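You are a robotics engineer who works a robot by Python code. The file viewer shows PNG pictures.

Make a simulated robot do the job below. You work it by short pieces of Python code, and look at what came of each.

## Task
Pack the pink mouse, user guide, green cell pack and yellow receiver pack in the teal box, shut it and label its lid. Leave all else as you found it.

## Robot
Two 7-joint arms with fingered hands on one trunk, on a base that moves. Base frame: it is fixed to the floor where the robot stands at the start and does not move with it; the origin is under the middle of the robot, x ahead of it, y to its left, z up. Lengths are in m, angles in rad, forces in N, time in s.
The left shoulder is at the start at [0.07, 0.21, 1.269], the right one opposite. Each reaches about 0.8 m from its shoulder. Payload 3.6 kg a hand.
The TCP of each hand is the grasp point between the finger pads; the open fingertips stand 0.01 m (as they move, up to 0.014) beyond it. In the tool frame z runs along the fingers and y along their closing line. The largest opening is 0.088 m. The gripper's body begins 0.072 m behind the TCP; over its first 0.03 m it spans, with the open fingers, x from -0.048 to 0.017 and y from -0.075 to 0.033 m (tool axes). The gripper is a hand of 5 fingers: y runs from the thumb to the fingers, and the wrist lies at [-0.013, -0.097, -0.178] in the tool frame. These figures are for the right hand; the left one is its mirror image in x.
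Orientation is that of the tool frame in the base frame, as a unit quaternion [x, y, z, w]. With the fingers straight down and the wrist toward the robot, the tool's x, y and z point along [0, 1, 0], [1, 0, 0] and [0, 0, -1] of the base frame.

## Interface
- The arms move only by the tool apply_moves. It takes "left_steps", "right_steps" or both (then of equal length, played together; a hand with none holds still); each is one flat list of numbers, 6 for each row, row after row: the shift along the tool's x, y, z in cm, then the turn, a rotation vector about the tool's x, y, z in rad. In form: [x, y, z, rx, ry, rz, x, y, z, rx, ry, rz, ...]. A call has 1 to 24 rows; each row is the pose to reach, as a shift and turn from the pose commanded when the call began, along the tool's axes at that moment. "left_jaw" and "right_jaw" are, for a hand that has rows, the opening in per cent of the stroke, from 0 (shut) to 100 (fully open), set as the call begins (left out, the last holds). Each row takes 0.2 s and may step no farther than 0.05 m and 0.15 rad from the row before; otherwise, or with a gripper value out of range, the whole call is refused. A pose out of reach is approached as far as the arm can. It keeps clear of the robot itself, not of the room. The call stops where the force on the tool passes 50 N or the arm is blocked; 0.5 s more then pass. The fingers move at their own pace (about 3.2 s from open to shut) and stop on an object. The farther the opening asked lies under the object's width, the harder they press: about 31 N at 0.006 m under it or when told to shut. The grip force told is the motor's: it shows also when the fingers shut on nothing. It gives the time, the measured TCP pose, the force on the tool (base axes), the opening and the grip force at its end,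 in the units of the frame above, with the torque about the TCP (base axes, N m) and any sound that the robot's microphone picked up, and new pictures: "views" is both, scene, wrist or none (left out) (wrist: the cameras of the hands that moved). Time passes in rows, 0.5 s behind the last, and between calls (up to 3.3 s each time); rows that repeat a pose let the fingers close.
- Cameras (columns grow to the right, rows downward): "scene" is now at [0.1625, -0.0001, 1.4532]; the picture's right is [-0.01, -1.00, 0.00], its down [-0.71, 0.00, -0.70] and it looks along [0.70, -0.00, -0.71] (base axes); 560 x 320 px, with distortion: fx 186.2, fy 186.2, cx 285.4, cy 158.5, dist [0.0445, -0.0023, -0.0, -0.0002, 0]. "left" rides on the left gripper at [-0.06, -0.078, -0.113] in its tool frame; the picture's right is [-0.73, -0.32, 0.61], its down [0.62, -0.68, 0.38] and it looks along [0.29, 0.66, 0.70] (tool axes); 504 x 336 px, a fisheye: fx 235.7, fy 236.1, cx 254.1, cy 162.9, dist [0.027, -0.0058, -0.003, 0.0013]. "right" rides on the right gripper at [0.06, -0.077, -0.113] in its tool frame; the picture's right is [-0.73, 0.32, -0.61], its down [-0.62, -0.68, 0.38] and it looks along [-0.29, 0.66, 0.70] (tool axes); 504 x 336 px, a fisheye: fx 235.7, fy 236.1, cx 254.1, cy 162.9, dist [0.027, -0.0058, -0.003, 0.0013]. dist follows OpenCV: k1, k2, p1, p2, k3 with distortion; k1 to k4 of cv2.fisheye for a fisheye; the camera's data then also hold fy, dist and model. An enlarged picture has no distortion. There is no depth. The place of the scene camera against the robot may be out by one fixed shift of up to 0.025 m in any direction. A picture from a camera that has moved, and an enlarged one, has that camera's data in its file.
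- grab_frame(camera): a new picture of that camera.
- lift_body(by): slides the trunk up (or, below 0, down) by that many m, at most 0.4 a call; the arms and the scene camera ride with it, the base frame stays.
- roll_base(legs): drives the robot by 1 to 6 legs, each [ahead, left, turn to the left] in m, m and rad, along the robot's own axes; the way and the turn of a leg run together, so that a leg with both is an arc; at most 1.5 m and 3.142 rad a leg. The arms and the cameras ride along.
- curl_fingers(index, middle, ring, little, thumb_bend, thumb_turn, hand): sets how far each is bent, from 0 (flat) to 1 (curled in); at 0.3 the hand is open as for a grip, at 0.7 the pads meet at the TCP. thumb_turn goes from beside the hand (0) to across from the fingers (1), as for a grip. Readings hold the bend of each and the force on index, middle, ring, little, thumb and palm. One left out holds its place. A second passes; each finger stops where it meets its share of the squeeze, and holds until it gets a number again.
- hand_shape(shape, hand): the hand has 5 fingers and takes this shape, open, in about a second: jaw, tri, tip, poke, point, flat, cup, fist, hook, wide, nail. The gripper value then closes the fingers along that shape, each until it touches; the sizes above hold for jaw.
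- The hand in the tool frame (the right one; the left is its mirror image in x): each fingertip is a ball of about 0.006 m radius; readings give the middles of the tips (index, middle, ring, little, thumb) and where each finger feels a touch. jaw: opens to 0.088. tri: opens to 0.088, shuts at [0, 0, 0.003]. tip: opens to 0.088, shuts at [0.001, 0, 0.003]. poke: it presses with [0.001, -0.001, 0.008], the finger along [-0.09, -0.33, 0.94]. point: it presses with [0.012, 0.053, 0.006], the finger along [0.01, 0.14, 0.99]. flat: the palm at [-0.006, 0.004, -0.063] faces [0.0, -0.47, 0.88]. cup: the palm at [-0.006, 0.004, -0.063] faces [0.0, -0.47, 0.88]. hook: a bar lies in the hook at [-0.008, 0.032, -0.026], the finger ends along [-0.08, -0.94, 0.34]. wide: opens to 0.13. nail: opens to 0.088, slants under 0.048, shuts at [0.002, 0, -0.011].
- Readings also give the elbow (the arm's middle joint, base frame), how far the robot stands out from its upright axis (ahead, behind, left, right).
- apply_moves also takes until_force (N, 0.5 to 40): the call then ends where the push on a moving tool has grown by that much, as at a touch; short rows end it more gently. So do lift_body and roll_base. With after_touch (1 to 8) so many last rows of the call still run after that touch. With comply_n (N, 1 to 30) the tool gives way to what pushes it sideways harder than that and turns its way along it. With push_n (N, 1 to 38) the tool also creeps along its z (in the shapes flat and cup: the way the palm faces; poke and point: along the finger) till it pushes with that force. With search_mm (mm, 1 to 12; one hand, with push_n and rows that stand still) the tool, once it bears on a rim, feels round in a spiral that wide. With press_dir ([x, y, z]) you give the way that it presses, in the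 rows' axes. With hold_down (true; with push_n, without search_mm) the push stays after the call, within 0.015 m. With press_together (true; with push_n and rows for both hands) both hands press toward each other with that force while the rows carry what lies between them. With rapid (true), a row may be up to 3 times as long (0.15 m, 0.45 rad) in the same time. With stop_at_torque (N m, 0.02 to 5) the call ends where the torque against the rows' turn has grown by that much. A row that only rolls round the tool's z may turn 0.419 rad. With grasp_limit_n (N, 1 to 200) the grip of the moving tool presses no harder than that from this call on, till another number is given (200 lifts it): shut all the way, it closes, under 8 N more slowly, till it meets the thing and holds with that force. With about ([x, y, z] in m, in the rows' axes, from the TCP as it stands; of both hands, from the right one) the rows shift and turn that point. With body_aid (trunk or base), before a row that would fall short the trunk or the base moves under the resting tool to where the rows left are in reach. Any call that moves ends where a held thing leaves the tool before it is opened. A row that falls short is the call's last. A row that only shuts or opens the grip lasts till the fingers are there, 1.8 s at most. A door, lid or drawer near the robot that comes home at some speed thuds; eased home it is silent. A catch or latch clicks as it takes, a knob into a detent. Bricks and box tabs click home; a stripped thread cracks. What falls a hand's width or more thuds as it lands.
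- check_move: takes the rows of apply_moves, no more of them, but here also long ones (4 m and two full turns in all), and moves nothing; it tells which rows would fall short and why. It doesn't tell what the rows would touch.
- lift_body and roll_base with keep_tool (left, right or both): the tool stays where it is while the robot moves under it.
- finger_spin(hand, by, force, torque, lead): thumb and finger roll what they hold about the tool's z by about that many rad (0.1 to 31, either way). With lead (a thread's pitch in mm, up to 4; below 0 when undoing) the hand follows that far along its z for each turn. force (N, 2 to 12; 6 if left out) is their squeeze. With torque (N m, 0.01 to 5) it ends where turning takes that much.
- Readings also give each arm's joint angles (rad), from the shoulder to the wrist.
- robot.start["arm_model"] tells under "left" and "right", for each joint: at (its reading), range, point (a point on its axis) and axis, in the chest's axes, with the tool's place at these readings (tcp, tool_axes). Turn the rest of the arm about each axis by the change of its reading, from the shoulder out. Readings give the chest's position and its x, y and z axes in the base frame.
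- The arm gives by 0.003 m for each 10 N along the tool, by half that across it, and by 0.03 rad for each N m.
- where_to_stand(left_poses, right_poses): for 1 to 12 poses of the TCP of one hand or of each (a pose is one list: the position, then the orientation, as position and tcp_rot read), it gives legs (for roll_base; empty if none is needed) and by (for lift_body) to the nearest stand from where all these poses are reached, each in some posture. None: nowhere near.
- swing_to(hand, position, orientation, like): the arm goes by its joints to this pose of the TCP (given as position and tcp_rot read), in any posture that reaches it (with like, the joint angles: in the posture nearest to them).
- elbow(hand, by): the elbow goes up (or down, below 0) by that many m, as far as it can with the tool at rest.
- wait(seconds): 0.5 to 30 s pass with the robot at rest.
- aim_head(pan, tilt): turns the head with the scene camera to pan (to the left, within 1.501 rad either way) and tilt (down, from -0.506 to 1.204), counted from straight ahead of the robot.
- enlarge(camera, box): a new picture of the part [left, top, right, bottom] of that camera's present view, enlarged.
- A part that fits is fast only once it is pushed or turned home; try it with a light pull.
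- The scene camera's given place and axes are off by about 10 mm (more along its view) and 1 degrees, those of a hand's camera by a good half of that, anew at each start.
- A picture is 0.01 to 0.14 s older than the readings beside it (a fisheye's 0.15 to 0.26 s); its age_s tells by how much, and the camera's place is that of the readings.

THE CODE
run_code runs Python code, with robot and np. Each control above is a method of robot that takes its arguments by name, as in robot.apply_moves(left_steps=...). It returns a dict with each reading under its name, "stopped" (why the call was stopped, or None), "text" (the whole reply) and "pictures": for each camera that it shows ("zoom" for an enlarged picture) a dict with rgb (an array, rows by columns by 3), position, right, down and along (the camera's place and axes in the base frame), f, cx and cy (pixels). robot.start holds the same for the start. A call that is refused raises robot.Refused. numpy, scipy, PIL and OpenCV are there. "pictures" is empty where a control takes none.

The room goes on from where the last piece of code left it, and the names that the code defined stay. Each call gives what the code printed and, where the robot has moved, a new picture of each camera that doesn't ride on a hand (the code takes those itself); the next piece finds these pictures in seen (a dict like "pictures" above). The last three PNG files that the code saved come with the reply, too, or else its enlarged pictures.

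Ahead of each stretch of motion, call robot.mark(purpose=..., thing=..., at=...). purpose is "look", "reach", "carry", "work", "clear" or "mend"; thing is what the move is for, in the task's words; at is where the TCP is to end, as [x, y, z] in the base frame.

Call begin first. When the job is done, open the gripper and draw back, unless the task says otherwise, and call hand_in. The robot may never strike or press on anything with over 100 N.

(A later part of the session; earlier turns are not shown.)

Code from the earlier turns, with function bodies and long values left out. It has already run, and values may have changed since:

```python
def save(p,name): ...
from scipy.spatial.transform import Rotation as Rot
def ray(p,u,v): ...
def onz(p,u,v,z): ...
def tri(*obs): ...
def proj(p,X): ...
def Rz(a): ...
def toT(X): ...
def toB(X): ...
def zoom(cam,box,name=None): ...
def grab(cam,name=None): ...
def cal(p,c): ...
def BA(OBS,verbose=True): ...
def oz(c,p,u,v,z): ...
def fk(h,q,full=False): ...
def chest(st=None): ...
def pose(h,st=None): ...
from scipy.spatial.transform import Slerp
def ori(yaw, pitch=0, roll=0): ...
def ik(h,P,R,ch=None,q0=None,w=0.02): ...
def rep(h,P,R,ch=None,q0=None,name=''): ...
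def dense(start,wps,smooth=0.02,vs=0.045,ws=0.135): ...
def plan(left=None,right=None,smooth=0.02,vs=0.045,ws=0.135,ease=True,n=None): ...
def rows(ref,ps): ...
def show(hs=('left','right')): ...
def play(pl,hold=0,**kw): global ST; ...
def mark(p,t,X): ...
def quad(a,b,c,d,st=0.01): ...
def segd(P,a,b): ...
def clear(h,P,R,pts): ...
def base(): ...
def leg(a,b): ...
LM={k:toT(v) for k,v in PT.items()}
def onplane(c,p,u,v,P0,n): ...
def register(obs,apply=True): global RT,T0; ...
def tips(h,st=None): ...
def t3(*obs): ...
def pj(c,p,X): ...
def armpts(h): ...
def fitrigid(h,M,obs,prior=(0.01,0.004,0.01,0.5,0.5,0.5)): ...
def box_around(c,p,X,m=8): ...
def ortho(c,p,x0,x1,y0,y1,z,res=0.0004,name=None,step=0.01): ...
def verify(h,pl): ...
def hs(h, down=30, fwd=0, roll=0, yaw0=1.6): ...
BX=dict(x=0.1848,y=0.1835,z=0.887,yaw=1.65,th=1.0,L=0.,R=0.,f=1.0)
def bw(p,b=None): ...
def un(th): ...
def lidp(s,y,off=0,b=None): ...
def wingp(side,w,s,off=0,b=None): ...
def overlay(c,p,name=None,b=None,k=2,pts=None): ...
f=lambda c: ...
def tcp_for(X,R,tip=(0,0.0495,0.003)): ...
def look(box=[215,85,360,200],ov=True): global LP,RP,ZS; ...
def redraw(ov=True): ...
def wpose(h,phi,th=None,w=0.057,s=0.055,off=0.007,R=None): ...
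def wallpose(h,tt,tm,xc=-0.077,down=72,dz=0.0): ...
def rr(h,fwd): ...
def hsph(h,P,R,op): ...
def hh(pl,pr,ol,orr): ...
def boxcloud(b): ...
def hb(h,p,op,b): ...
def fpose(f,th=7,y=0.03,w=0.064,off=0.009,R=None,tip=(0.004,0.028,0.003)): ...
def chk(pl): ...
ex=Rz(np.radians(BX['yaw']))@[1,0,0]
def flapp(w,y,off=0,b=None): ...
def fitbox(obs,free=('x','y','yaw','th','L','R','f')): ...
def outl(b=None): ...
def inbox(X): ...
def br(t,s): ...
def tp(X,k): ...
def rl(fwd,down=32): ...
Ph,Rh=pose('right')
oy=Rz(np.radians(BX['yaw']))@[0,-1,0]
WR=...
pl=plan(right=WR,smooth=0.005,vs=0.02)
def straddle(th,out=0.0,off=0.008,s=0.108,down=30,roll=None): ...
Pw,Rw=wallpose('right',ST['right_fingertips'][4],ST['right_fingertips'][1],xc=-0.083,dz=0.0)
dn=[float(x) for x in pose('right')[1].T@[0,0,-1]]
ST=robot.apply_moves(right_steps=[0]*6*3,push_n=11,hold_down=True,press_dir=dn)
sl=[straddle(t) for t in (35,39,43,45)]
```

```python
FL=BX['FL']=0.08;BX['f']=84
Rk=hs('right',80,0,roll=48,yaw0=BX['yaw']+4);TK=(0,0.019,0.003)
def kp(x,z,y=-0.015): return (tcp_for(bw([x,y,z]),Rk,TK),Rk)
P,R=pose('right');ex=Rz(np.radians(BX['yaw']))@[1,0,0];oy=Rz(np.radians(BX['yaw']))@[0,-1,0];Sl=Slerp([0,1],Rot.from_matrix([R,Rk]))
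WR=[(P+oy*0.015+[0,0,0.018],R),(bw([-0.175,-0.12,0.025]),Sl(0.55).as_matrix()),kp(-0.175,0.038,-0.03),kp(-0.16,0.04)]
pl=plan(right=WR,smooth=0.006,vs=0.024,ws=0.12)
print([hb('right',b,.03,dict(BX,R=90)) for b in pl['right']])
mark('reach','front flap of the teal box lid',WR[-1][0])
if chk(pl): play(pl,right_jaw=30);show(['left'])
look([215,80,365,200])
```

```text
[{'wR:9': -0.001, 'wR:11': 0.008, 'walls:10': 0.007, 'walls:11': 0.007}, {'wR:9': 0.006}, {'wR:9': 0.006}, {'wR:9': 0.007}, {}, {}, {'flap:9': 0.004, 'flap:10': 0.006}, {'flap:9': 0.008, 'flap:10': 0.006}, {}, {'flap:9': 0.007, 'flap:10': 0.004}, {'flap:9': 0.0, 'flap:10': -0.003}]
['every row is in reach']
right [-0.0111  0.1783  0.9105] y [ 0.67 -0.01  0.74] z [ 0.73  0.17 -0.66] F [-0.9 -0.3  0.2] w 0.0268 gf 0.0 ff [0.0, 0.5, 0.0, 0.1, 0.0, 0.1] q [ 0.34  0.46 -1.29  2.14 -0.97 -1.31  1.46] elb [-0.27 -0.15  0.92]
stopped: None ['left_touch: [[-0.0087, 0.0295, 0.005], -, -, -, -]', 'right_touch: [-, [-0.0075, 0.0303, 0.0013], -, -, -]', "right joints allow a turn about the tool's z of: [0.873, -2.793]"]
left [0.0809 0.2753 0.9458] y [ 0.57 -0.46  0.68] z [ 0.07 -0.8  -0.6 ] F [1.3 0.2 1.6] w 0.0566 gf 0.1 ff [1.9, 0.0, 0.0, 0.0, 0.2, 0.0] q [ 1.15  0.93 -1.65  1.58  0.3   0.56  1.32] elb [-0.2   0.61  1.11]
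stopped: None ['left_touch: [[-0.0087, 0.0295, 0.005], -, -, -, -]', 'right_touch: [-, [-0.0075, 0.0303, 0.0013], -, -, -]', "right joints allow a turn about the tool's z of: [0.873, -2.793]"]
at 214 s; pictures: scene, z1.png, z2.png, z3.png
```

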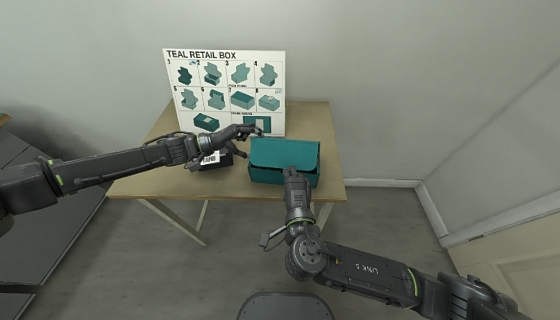

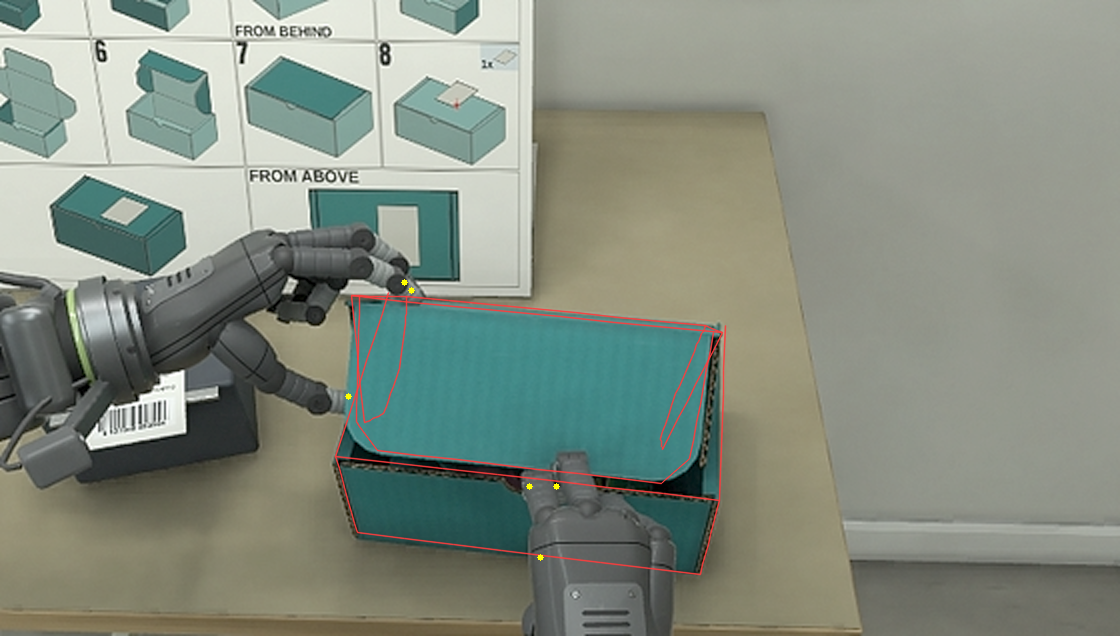

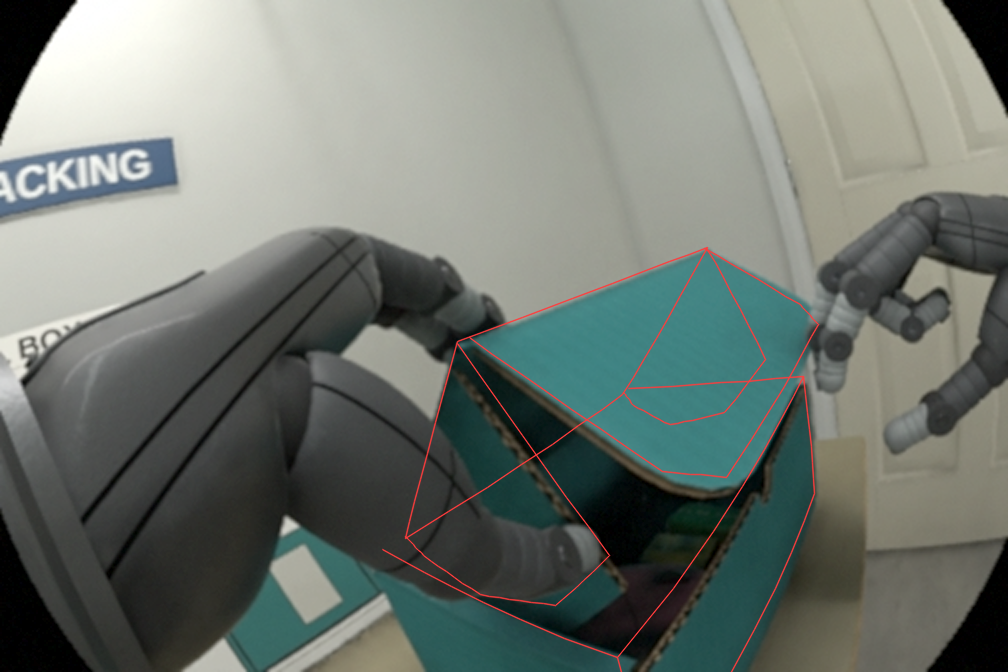

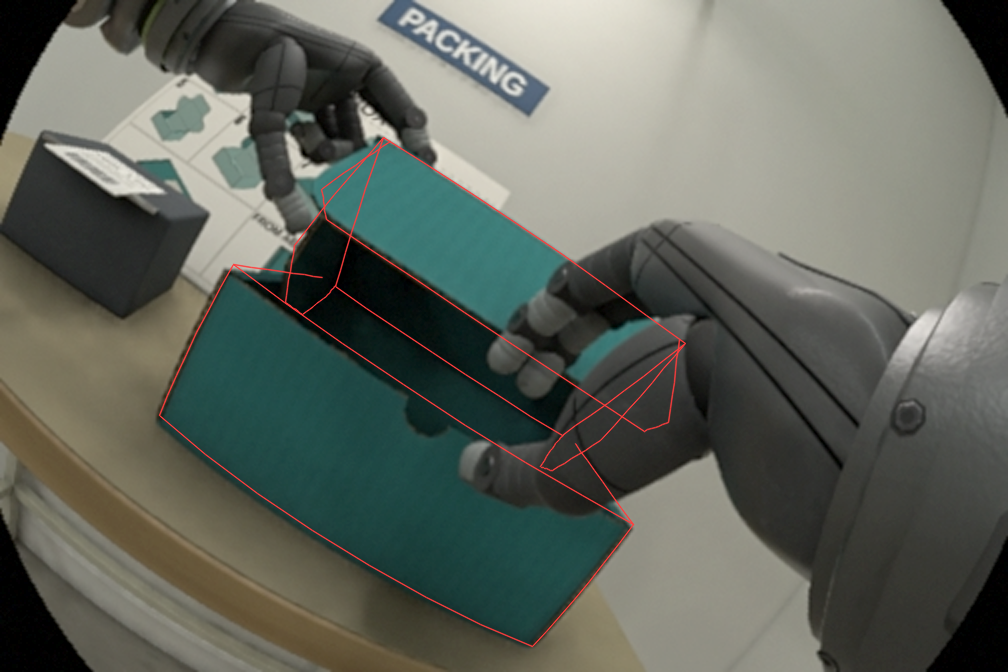

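```python
sr=[kp(-0.151,0.043),kp(-0.140,0.041),kp(-0.129,0.037),kp(-0.122,0.034),kp(-0.1205,0.032),kp(-0.1205,0.03)]
sl=[straddle(t,roll=48.25) for t in (45,45,45,46,48,50)]
mark('work','front flap of the teal box lid',sr[-1][0])
if chk({'left':sl,'right':sr}): play({'left':sl,'right':sr})
BX.update(th=50,f=115,R=90,L=90);look([215,80,365,200])
```

```text
['every row is in reach']
left [0.0719 0.277  0.9378] y [ 0.57 -0.46  0.68] z [ 0.07 -0.8  -0.6 ] F [ 0.5 -0.6  0.3] w 0.0552 gf 0.0 ff [1.8, 0.1, 0.1, 0.1, 0.1, 0.0] q [ 1.13  0.94 -1.65  1.59  0.3   0.56  1.3 ] elb [-0.21  0.61  1.1 ]
right [0.0285 0.1751 0.9031] y [ 0.67 -0.01  0.74] z [ 0.73  0.16 -0.66] F [-0.5 -0.1  0.9] w 0.0274 gf 0.1 ff [0.0, 0.6, 0.1, 0.1, 0.0, 0.0] q [ 0.3   0.41 -1.13  2.05 -0.94 -1.16  1.42] elb [-0.27 -0.14  0.91]
stopped: None ['left_touch: [[-0.0088, 0.0296, 0.0054], -, -, -, -]', 'right_touch: [-, [-0.0113, 0.0208, 0.0112], -, -, -]', "left joints allow a turn about the tool's z of: [1.047, -3.665]", "right joints allow a turn about the tool's z of: [0.873, -2.618]"]
at 216 s; pictures: scene, z1.png, z2.png, z3.png
```

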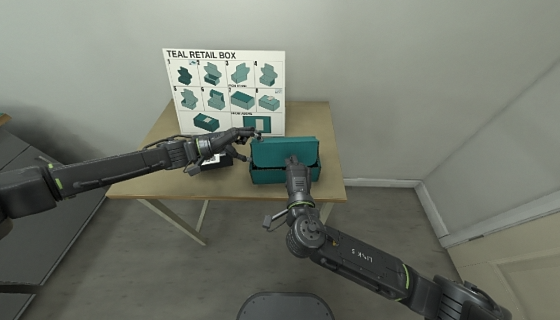

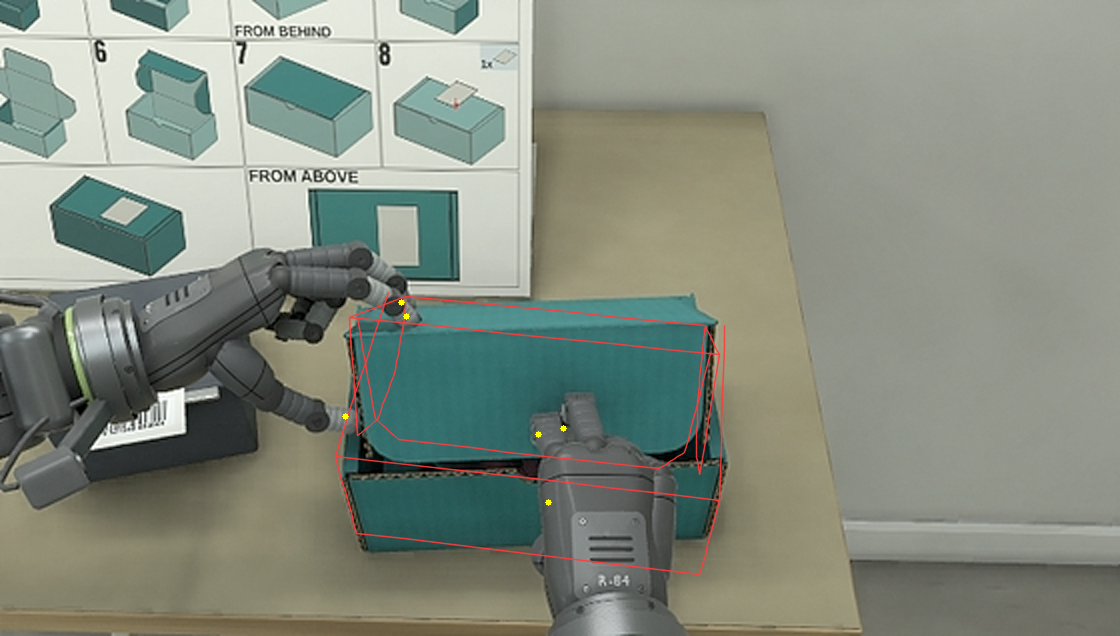

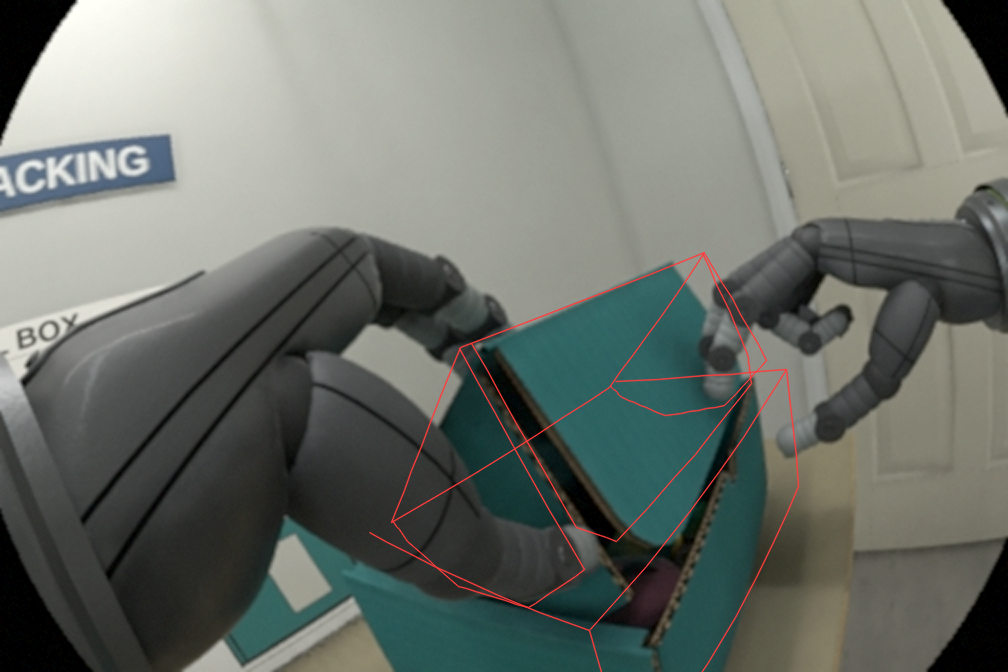

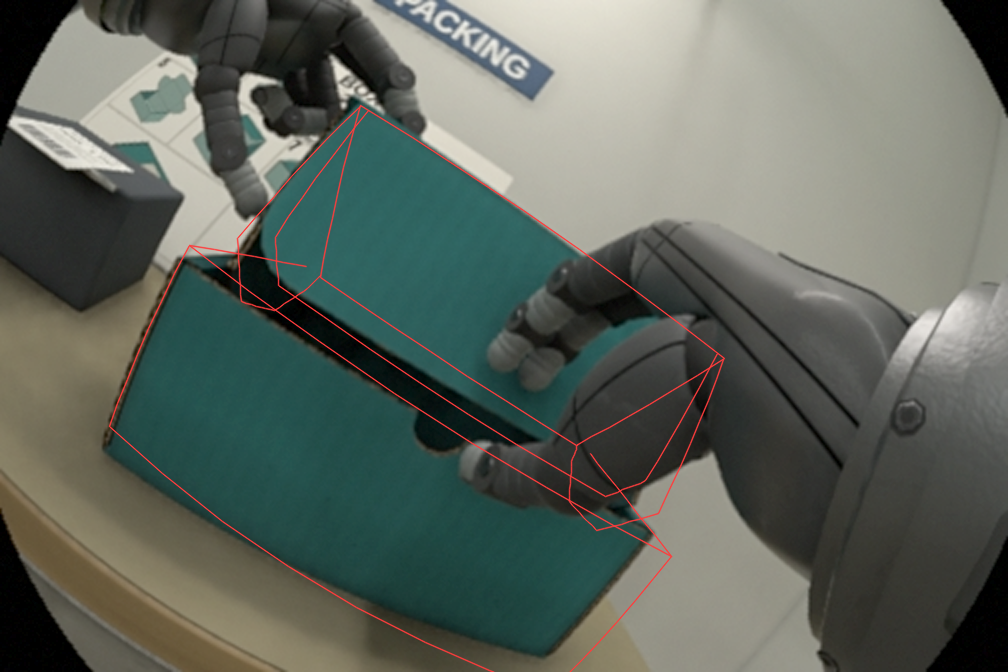

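```python
fitbox([('FLt','s',342,477),('FRt','s',727,462),('FRb','s',708,539),('FLb','s',364,553),('BRt','s',703,303),('FLt','r',178,258),('FRt','r',652,537),('FRb','r',546,658),('FLb','r',104,447),('FLt','l',648,646),('lidR','s',718,322),('lidL','s',344,334),('lidL','l',472,347),('lidR','l',672,261),('lidL','r',354,98),('fR','s',660,459),('fL','s',392,464),('fL','r',280,285),('fL','l',650,548)],free=('x','y','yaw','th','f'))
print(inbox(flapp(FL,0)),inbox(tips('right'))[[0,1,4]],inbox(tips('left'))[[0,1,4]]);redraw()
```

```text
{'x': 0.1708, 'y': 0.1971, 'z': 0.8855, 'yaw': 5.0199, 'th': 50.305, 'L': 90, 'R': 90, 'f': 108.1832, 'LL': 0.1285, 'FL': 0.08} [-0.6 -0.2 -0.3  1.  -0.5  0.9 -0.9 -0.3 -2.6 -1.6  0.6 -1.1  0.5 -0.8  0.1  0.4 -0.7 -0.4 -1.1 -2.9 -0.7  0.7  0.3 -0.   2.5 -0.3  0.1  0.   0.1
 -0.2  1.8 -2.   2.9 -1.1 -0.7  0.2  2.4 -2.4]
[-0.1282  0.      0.0076] [[-0.1291 -0.0031  0.03  ]
 [-0.1257 -0.0167  0.0304]
 [-0.1554 -0.0077  0.002 ]] [[-0.0819  0.0669  0.076 ]
 [-0.066   0.0706  0.0708]
 [-0.1107  0.1046  0.0275]]
at 216 s; pictures: z1.png, z2.png, z3.png
```

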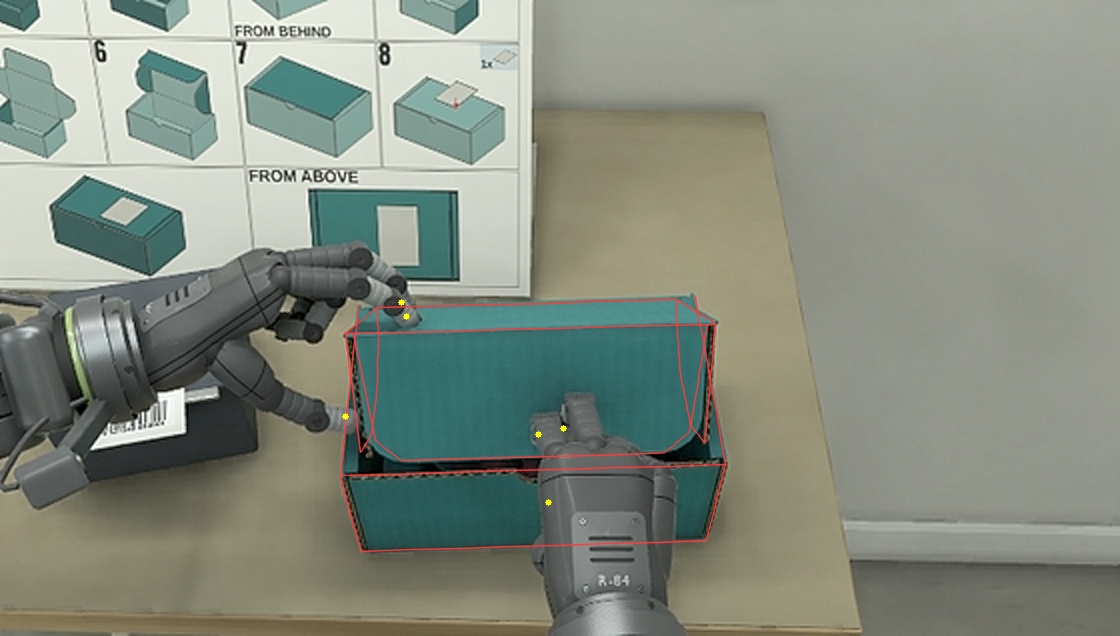

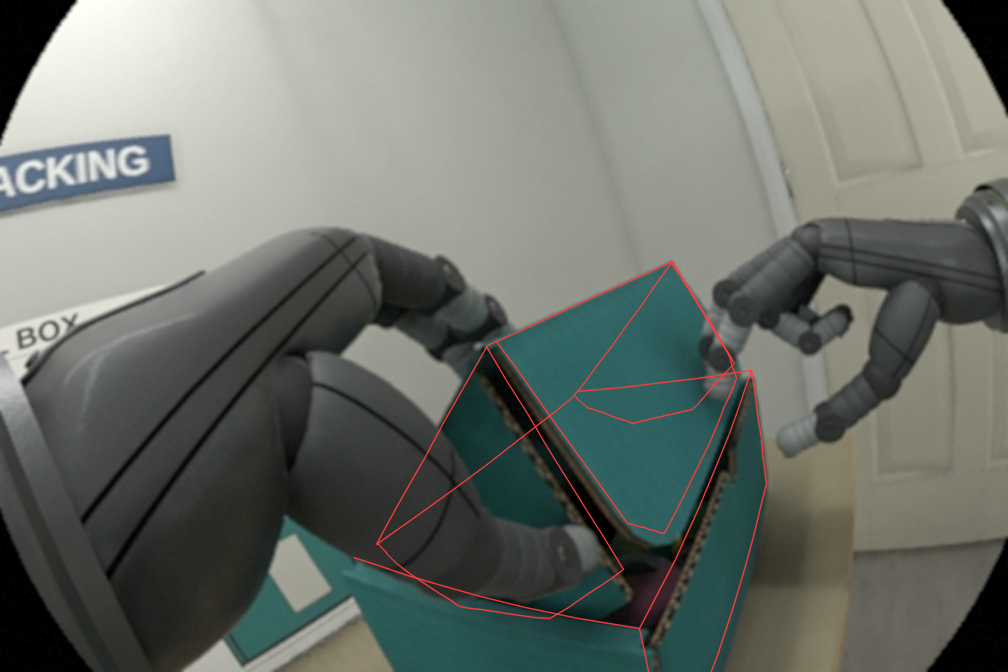

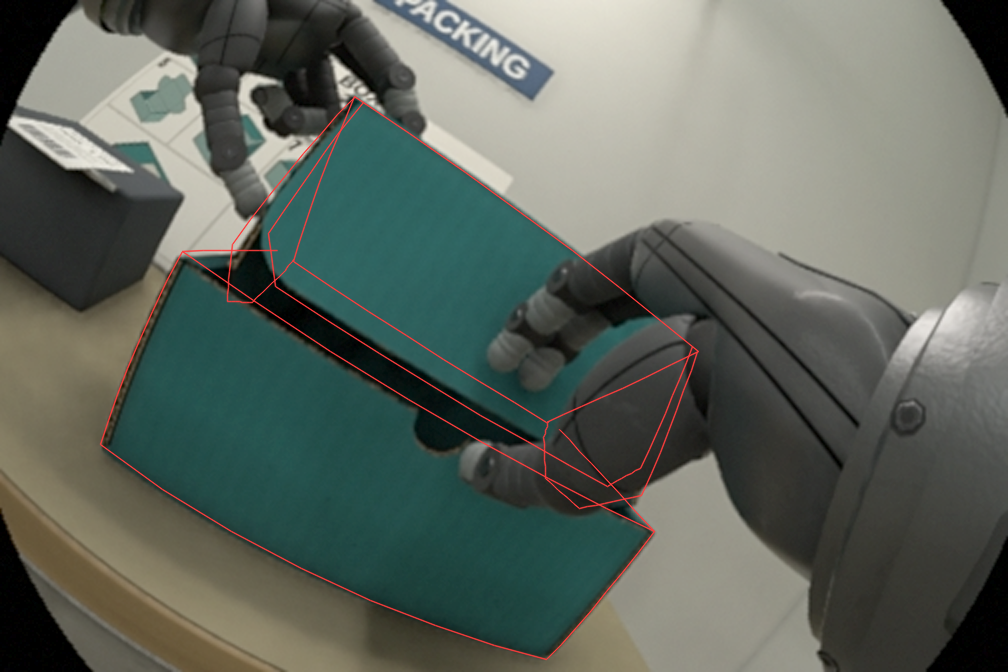

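```python
P,R=pose('right');Rb0=Rz(np.radians(BX['yaw']))
sr=[(P+Rb0@np.array(d),Rz(np.radians(a))@R) for d,a in [((0.0,0.012,0.001),1),((0.002,0.028,0.001),2),((0.006,0.038,0.0),3),((0.010,0.042,-0.001),3)]]
print(hh(pose('left'),sr[-1],.056,.027))
mark('work','front flap of the teal box lid',sr[-1][0])
if chk({'right':sr}): play({'right':sr});show(['left'])
BX.update(f=116);look([215,80,365,200])
```

```text
(0.044, (np.int64(9), np.int64(0)))
['every row is in reach']
right [0.0354 0.2178 0.9021] y [0.67 0.03 0.74] z [ 0.72  0.19 -0.66] F [-0.9 -1.1  1. ] w 0.0266 gf 0.0 ff [0.1, 1.3, 0.1, 0.0, 0.0, 0.0] q [ 0.33  0.3  -1.15  1.95 -0.93 -1.12  1.4 ] elb [-0.26 -0.11  0.91]
stopped: None ['left_touch: [[-0.0079, 0.0303, 0.0043], -, -, -, -]', 'right_touch: [-, [-0.0095, 0.0246, 0.0065], -, -, -]', "right joints allow a turn about the tool's z of: [0.873, -2.443]"]
left [0.0731 0.2764 0.9391] y [ 0.57 -0.46  0.68] z [ 0.07 -0.8  -0.6 ] F [0.2 0.1 1. ] w 0.0559 gf 0.0 ff [0.6, 0.1, 0.0, 0.1, 0.0, 0.1] q [ 1.13  0.94 -1.65  1.59  0.3   0.57  1.3 ] elb [-0.21  0.61  1.1 ]
stopped: None ['left_touch: [[-0.0079, 0.0303, 0.0043], -, -, -, -]', 'right_touch: [-, [-0.0095, 0.0246, 0.0065], -, -, -]', "right joints allow a turn about the tool's z of: [0.873, -2.443]"]
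at 217 s; pictures: scene, z1.png, z2.png, z3.png
```

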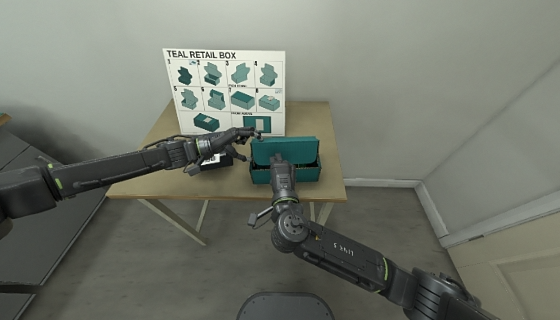

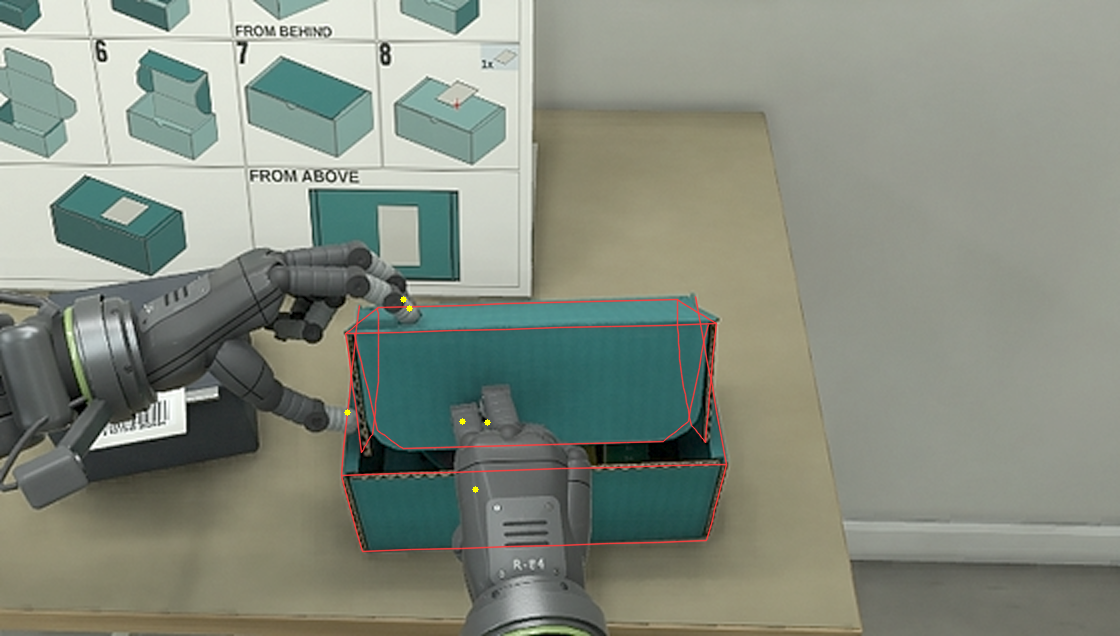

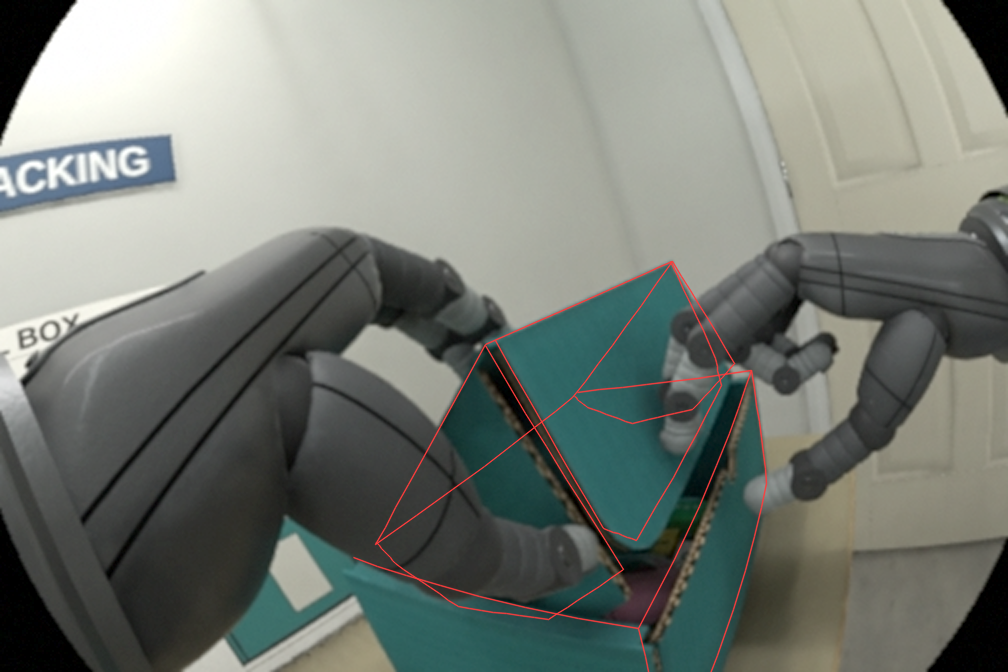

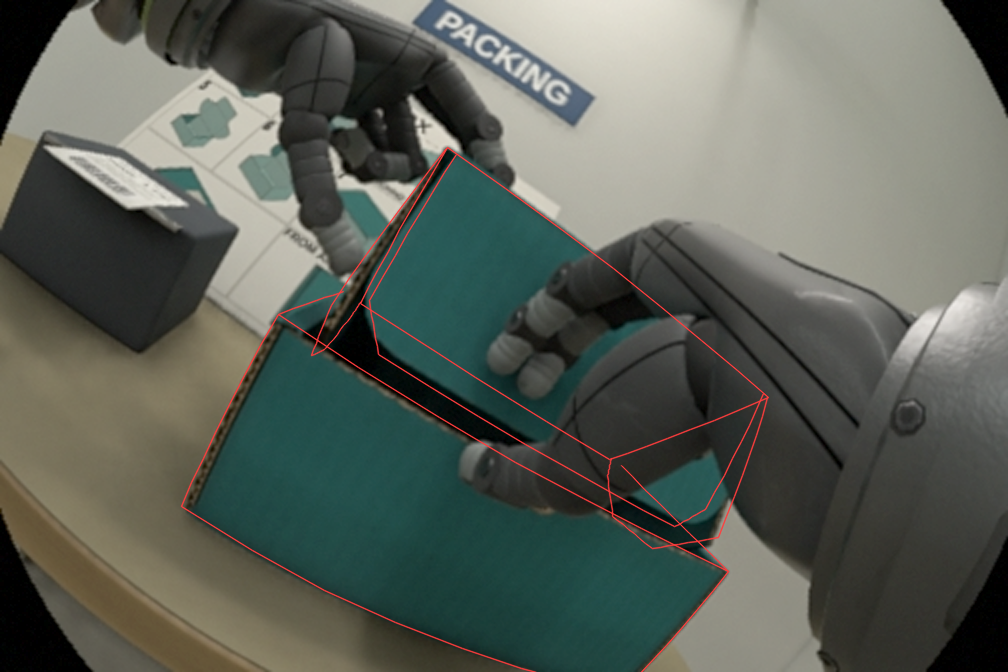

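```python
Rl0=pose('left')[1];Rl1=hs('left',58,-10,roll=-4,yaw0=BX['yaw']);SlL=Slerp([0,1],Rot.from_matrix([Rl0,Rl1]))
TT=np.array([[-.007,.0345,.003],[.007,.0345,.003]])
def lpress(th,k,s=0.106,y=0.068,off=0.007):
    R=SlL(k).as_matrix();b=dict(BX,th=th);nrm=-(Rz(np.radians(BX['yaw']))@un(th)[1])
    d=(TT-TT.mean(0))@R.T@nrm
    return (lidp(s,y,off-d.min(),b)-R@TT.mean(0),R)
print(lpress(50.3,0)[0]-pose('left')[0])
st=[(53,.05),(56,.14),(59,.25),(62,.36),(64,.44)]
sl=[lpress(*a) for a in st];P,R=pose('right')
sr=[(P+Rb0@np.array([-d,0,0]),R) for d in (0.001,0.003,0.007,0.014,0.022)]
print([(inbox(a[0]+a[1]@[0,-.0345,.003]).round(3).tolist(),hh(a,b,.056,.027)[0]) for a,b in zip(sl,sr)])
mark('work','lid of the teal box',sl[-1][0])
if chk({'left':sl,'right':sr}): play({'left':sl,'right':sr})
BX.update(th=64,f=108);look([215,80,365,200])
```

```text
[-0.004  0.    -0.001]
[([-0.119, 0.103, 0.025], 0.039), ([-0.128, 0.102, 0.024], 0.037), ([-0.136, 0.101, 0.026], 0.038), ([-0.143, 0.099, 0.027], 0.041), ([-0.148, 0.098, 0.028], 0.044)]
['every row is in reach']
left [0.0441 0.2709 0.9284] y [ 0.85 -0.36  0.38] z [ 0.04 -0.68 -0.73] F [ 1.9 -0.6  2.6] w 0.0576 gf 0.1 ff [0.0, 2.9, 0.0, 0.1, 0.0, 0.0] q [ 1.25  1.04 -1.76  1.93  0.4   0.01  1.49] elb [-0.23  0.63  1.13]
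right [0.0128 0.2153 0.903 ] y [0.67 0.03 0.74] z [ 0.72  0.19 -0.67] F [-0.   1.1  0.1] w 0.0267 gf 0.1 ff [0.0, 0.1, 0.0, 0.1, 0.0, 0.1] q [ 0.3   0.32 -1.18  2.01 -0.97 -1.16  1.39] elb [-0.27 -0.11  0.91]
stopped: None ['left_touch: [-, [0.0095, 0.0365, 0.0081], -, -, -]', "left joints allow a turn about the tool's z of: [1.92, -3.491]", "right joints allow a turn about the tool's z of: [0.873, -2.618]"]
at 219 s; pictures: scene, z1.png, z2.png, z3.png
```

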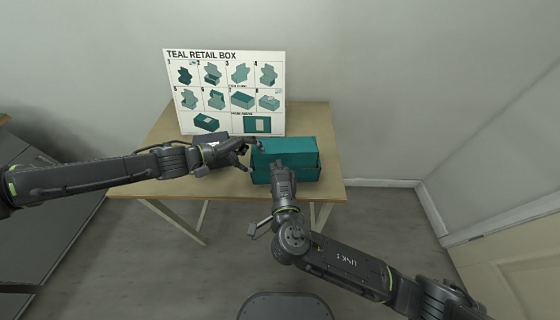

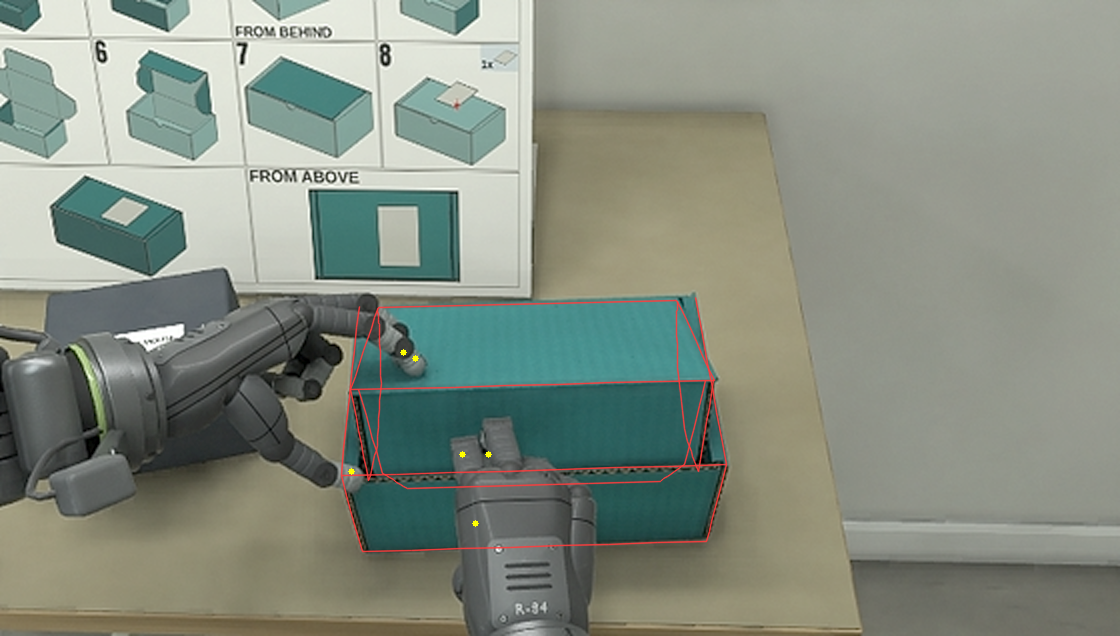

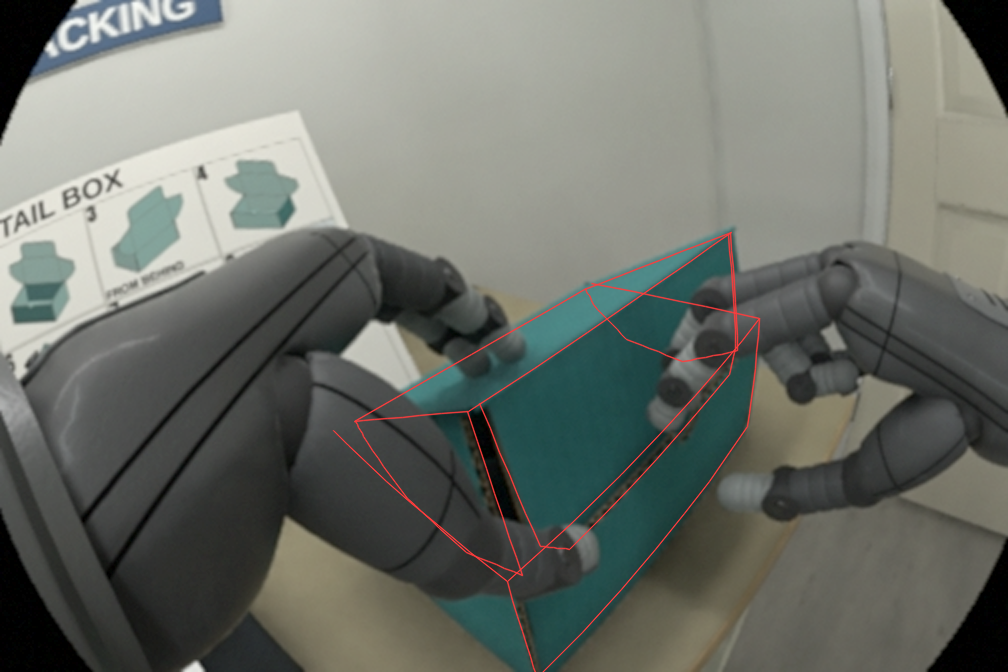

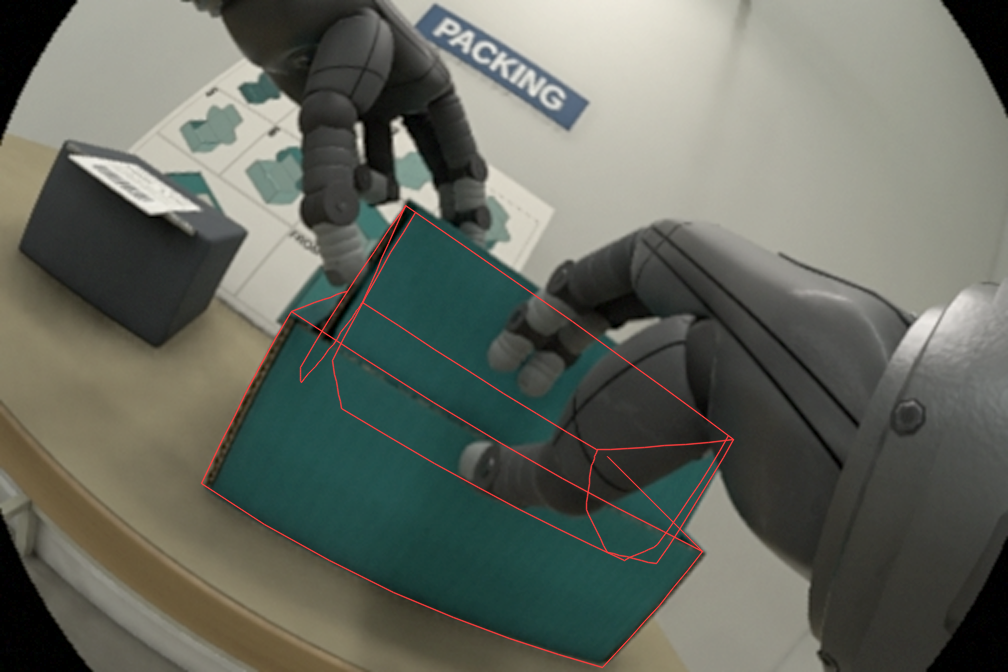

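```python
st=[(66,.52),(70,.64),(74,.76),(78,.88),(82,1),(85,1),(87,1)]
sl=[lpress(*a,y=0.066) for a in st];P,R=pose('right')
pr_=plan(right=[(P+Rb0@np.array([-0.025,-0.03,0.01]),R),(bw([-0.175,-0.13,0.05]),hs('right',62,0,roll=35,yaw0=14))],n=7,smooth=0.01)['right']
print([(hh(a,b,.056,.027)[0]) for a,b in zip(sl,pr_)])
mark('work','lid of the teal box',lpress(90,1)[0])
if chk({'left':sl,'right':pr_}):
    play({'left':sl,'right':pr_});print(inbox(tips('left'))[[0,1,4]])
    dn=[float(x) for x in pose('left')[1].T@[0,0,-1]]
    ST=robot.apply_moves(left_steps=[0]*6*8,push_n=11,press_dir=dn);show(['left']);print(inbox(tips('left'))[[0,1,4]])
BX.update(th=90,f=90);look([215,100,365,210])
```

```text
[0.056, 0.078, 0.096, 0.117, 0.142, 0.167, 0.179]
['every row is in reach']
left [0.0268 0.2592 0.9077] y [ 0.99 -0.09 -0.07] z [-0.11 -0.53 -0.84] F [-0.4 -0.   1.5] w 0.0565 gf 0.0 ff [0.1, 1.2, 0.0, 0.1, 0.0, 0.0] q [ 1.51  0.91 -1.95  2.07  0.74 -0.56  1.69] elb [-0.18  0.61  1.17]
right [0.0082 0.0538 0.9339] y [0.79 0.2  0.58] z [ 0.38  0.59 -0.72] F [-0.   0.9 -0.5] w 0.0267 gf 0.1 ff [0.1, 0.0, 0.0, 0.0, 0.1, 0.1] q [ 0.31  1.16 -0.9   2.26 -0.39 -0.38  1.78] elb [-0.3  -0.31  1.06]
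stopped: None ['left_touch: [-, [0.0116, 0.0352, 0.0088], -, -, -]', "left joints allow a turn about the tool's z of: [2.269, -2.618]", "right joints allow a turn about the tool's z of: [1.047, -5.061]"]
[[-0.1055  0.0608  0.0214]
 [-0.1028  0.0733  0.0132]
 [-0.173   0.0795  0.0236]]
left [0.0276 0.2585 0.8967] y [ 0.99 -0.09 -0.06] z [-0.1  -0.53 -0.84] F [-0.4 -0.2  8. ] w 0.0566 gf 0.1 ff [0.0, 7.4, 0.0, 0.0, 0.0, 0.0] q [ 1.47  0.91 -1.94  2.05  0.69 -0.55  1.7 ] elb [-0.18  0.61  1.16]
stopped: None ['left_mean force: [0.38, 0.29, 3.33]', 'left_touch: [-, [0.0106, 0.0338, 0.0091], -, -, -]', 'right_mean force: [-0.11, -0.02, 0.07]', "left joints allow a turn about the tool's z of: [2.269, -2.793]"]
[[-0.1048  0.0599  0.0107]
 [-0.1033  0.0715  0.0037]
 [-0.1723  0.0787  0.0123]]
at 224 s; pictures: scene, z1.png, z2.png, z3.png
```

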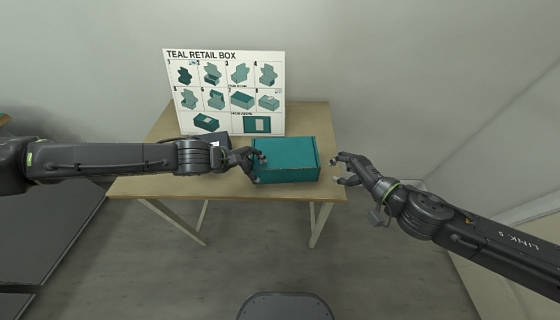

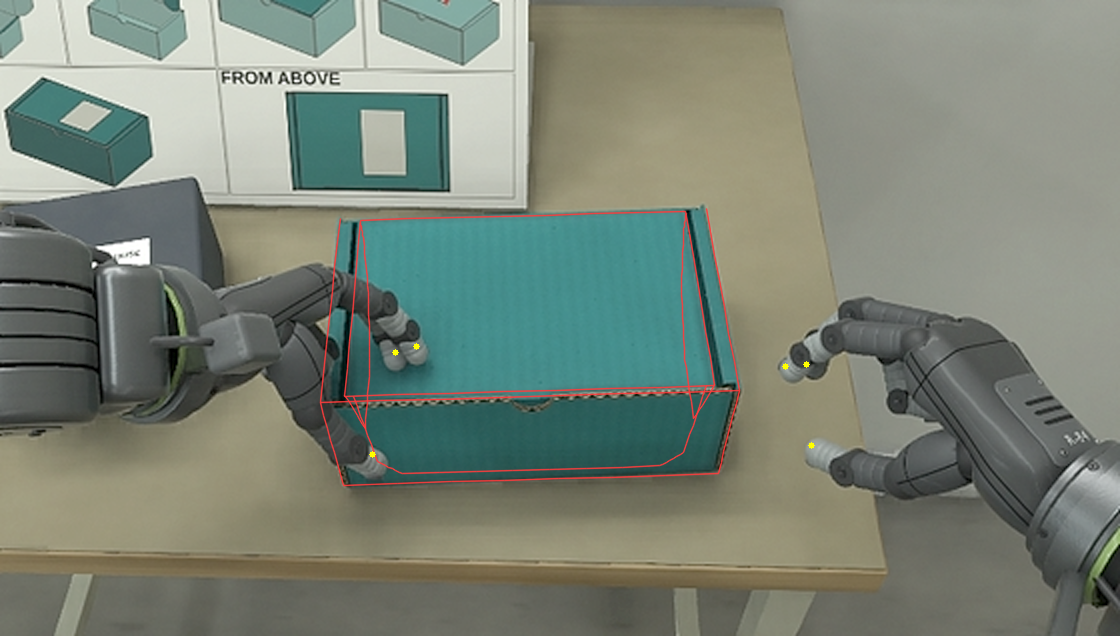

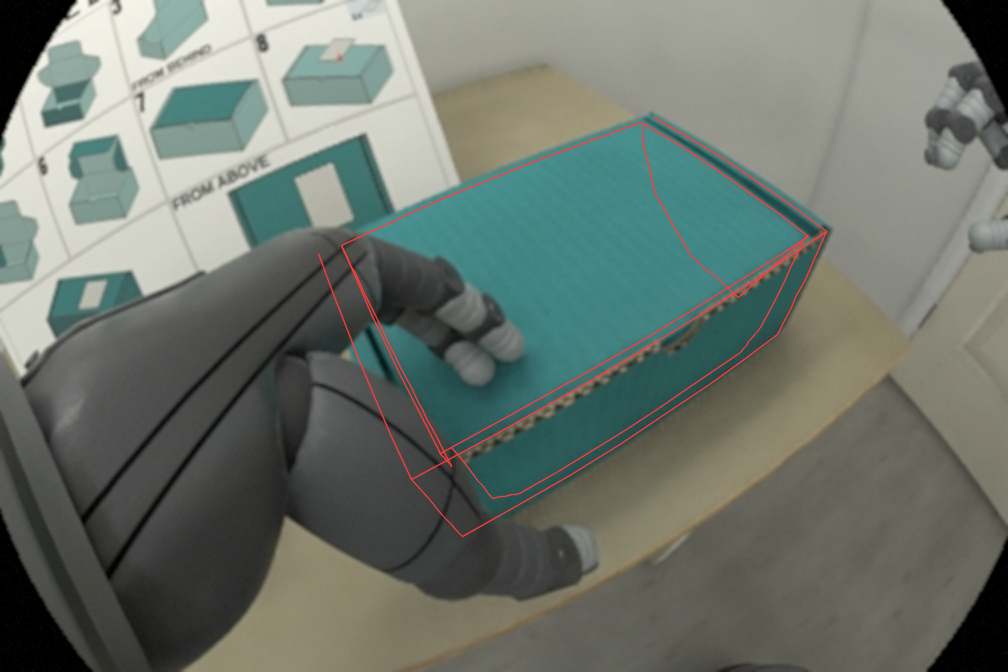

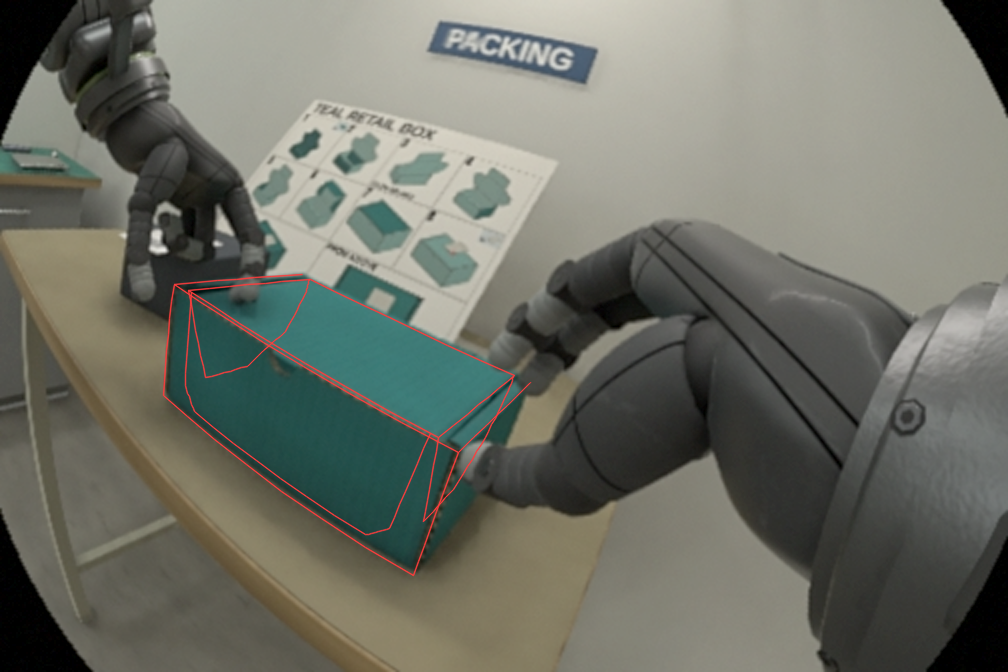

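```python
labF=(LM['labBL']+LM['labBR'])/2;labA=(LM['labTL']+LM['labTR'])/2-labF;print(labF,np.linalg.norm(labA),np.degrees(np.arctan2(labA[1],labA[0])));labA[2]=0;labA/=np.linalg.norm(labA)
Roff=Rot.from_euler('y',-28,degrees=True).as_matrix()
Rlab=ori(16.2,80)@Roff;print(Rlab.round(2))
Plab=labF+labA*0.014-Rlab[:,2]*0.003;Ppre=Plab-Rlab[:,2]*0.04;Ppre[2]=Plab[2]
Rput=ori(BX['yaw'],68)@Roff;Pput=bw([-0.104,-0.02,0.03])
rep('left',Plab,Rlab);rep('left',Pput,Rput)
P,R=pose('left');Sl=Slerp([0,1],Rot.from_matrix([R,Rlab]))
mark('clear','lid of the teal box',P+[-0.01,0.01,0.04])
play({'left':[(P+d,R) for d in np.array([[0,0,.006],[0,0,.014],[-.003,.003,.026],[-.01,.01,.04]])]})
look([215,100,365,210])
pl=plan(left=[([-0.005,0.37,0.915],Sl(0.55).as_matrix()),(Ppre,Rlab)],smooth=0.02,vs=0.03,ws=0.13);chk(pl)
chk(plan(left=[([-0.005,0.37,0.915],Sl(0.55).as_matrix()),(Ppre,Rlab),(Plab,Rlab),(Plab+[-.02,0,.06],Rlab),(Pput+[0,0,.03],Rput),(Pput,Rput)],smooth=0.002))
```

```text
[0.0527 0.4236 0.8787] 0.0896560294715116 15.878561795607858
[[ 0.2   0.17  0.97]
 [ 0.98  0.05 -0.21]
 [-0.08  0.98 -0.15]]
 left [ 0.62  0.93 -1.59  1.54 -1.64 -1.39  2.73] err 0.000 0.001 elb [-0.27  0.61  1.02] wr [-0.12  0.47  0.81]
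 left [ 1.01  0.47 -1.95  1.75 -1.11 -1.39  2.31] err 0.000 0.000 elb [-0.15  0.5   1.03] wr [-0.12  0.25  0.88]
left [0.0159 0.27   0.9334] y [ 0.99 -0.09 -0.07] z [-0.11 -0.53 -0.84] F [-0.   0.1  0.1] w 0.0568 gf 0.0 ff [0.0, 0.0, 0.0, 0.0, 0.1, 0.1] q [ 1.58  0.98 -1.95  2.14  0.83 -0.59  1.63] elb [-0.2   0.62  1.18]
stopped: None ["left joints allow a turn about the tool's z of: [2.443, -2.618]"]
['every row is in reach']
['every row is in reach']
at 226 s; pictures: scene, z1.png, z2.png, z3.png
```

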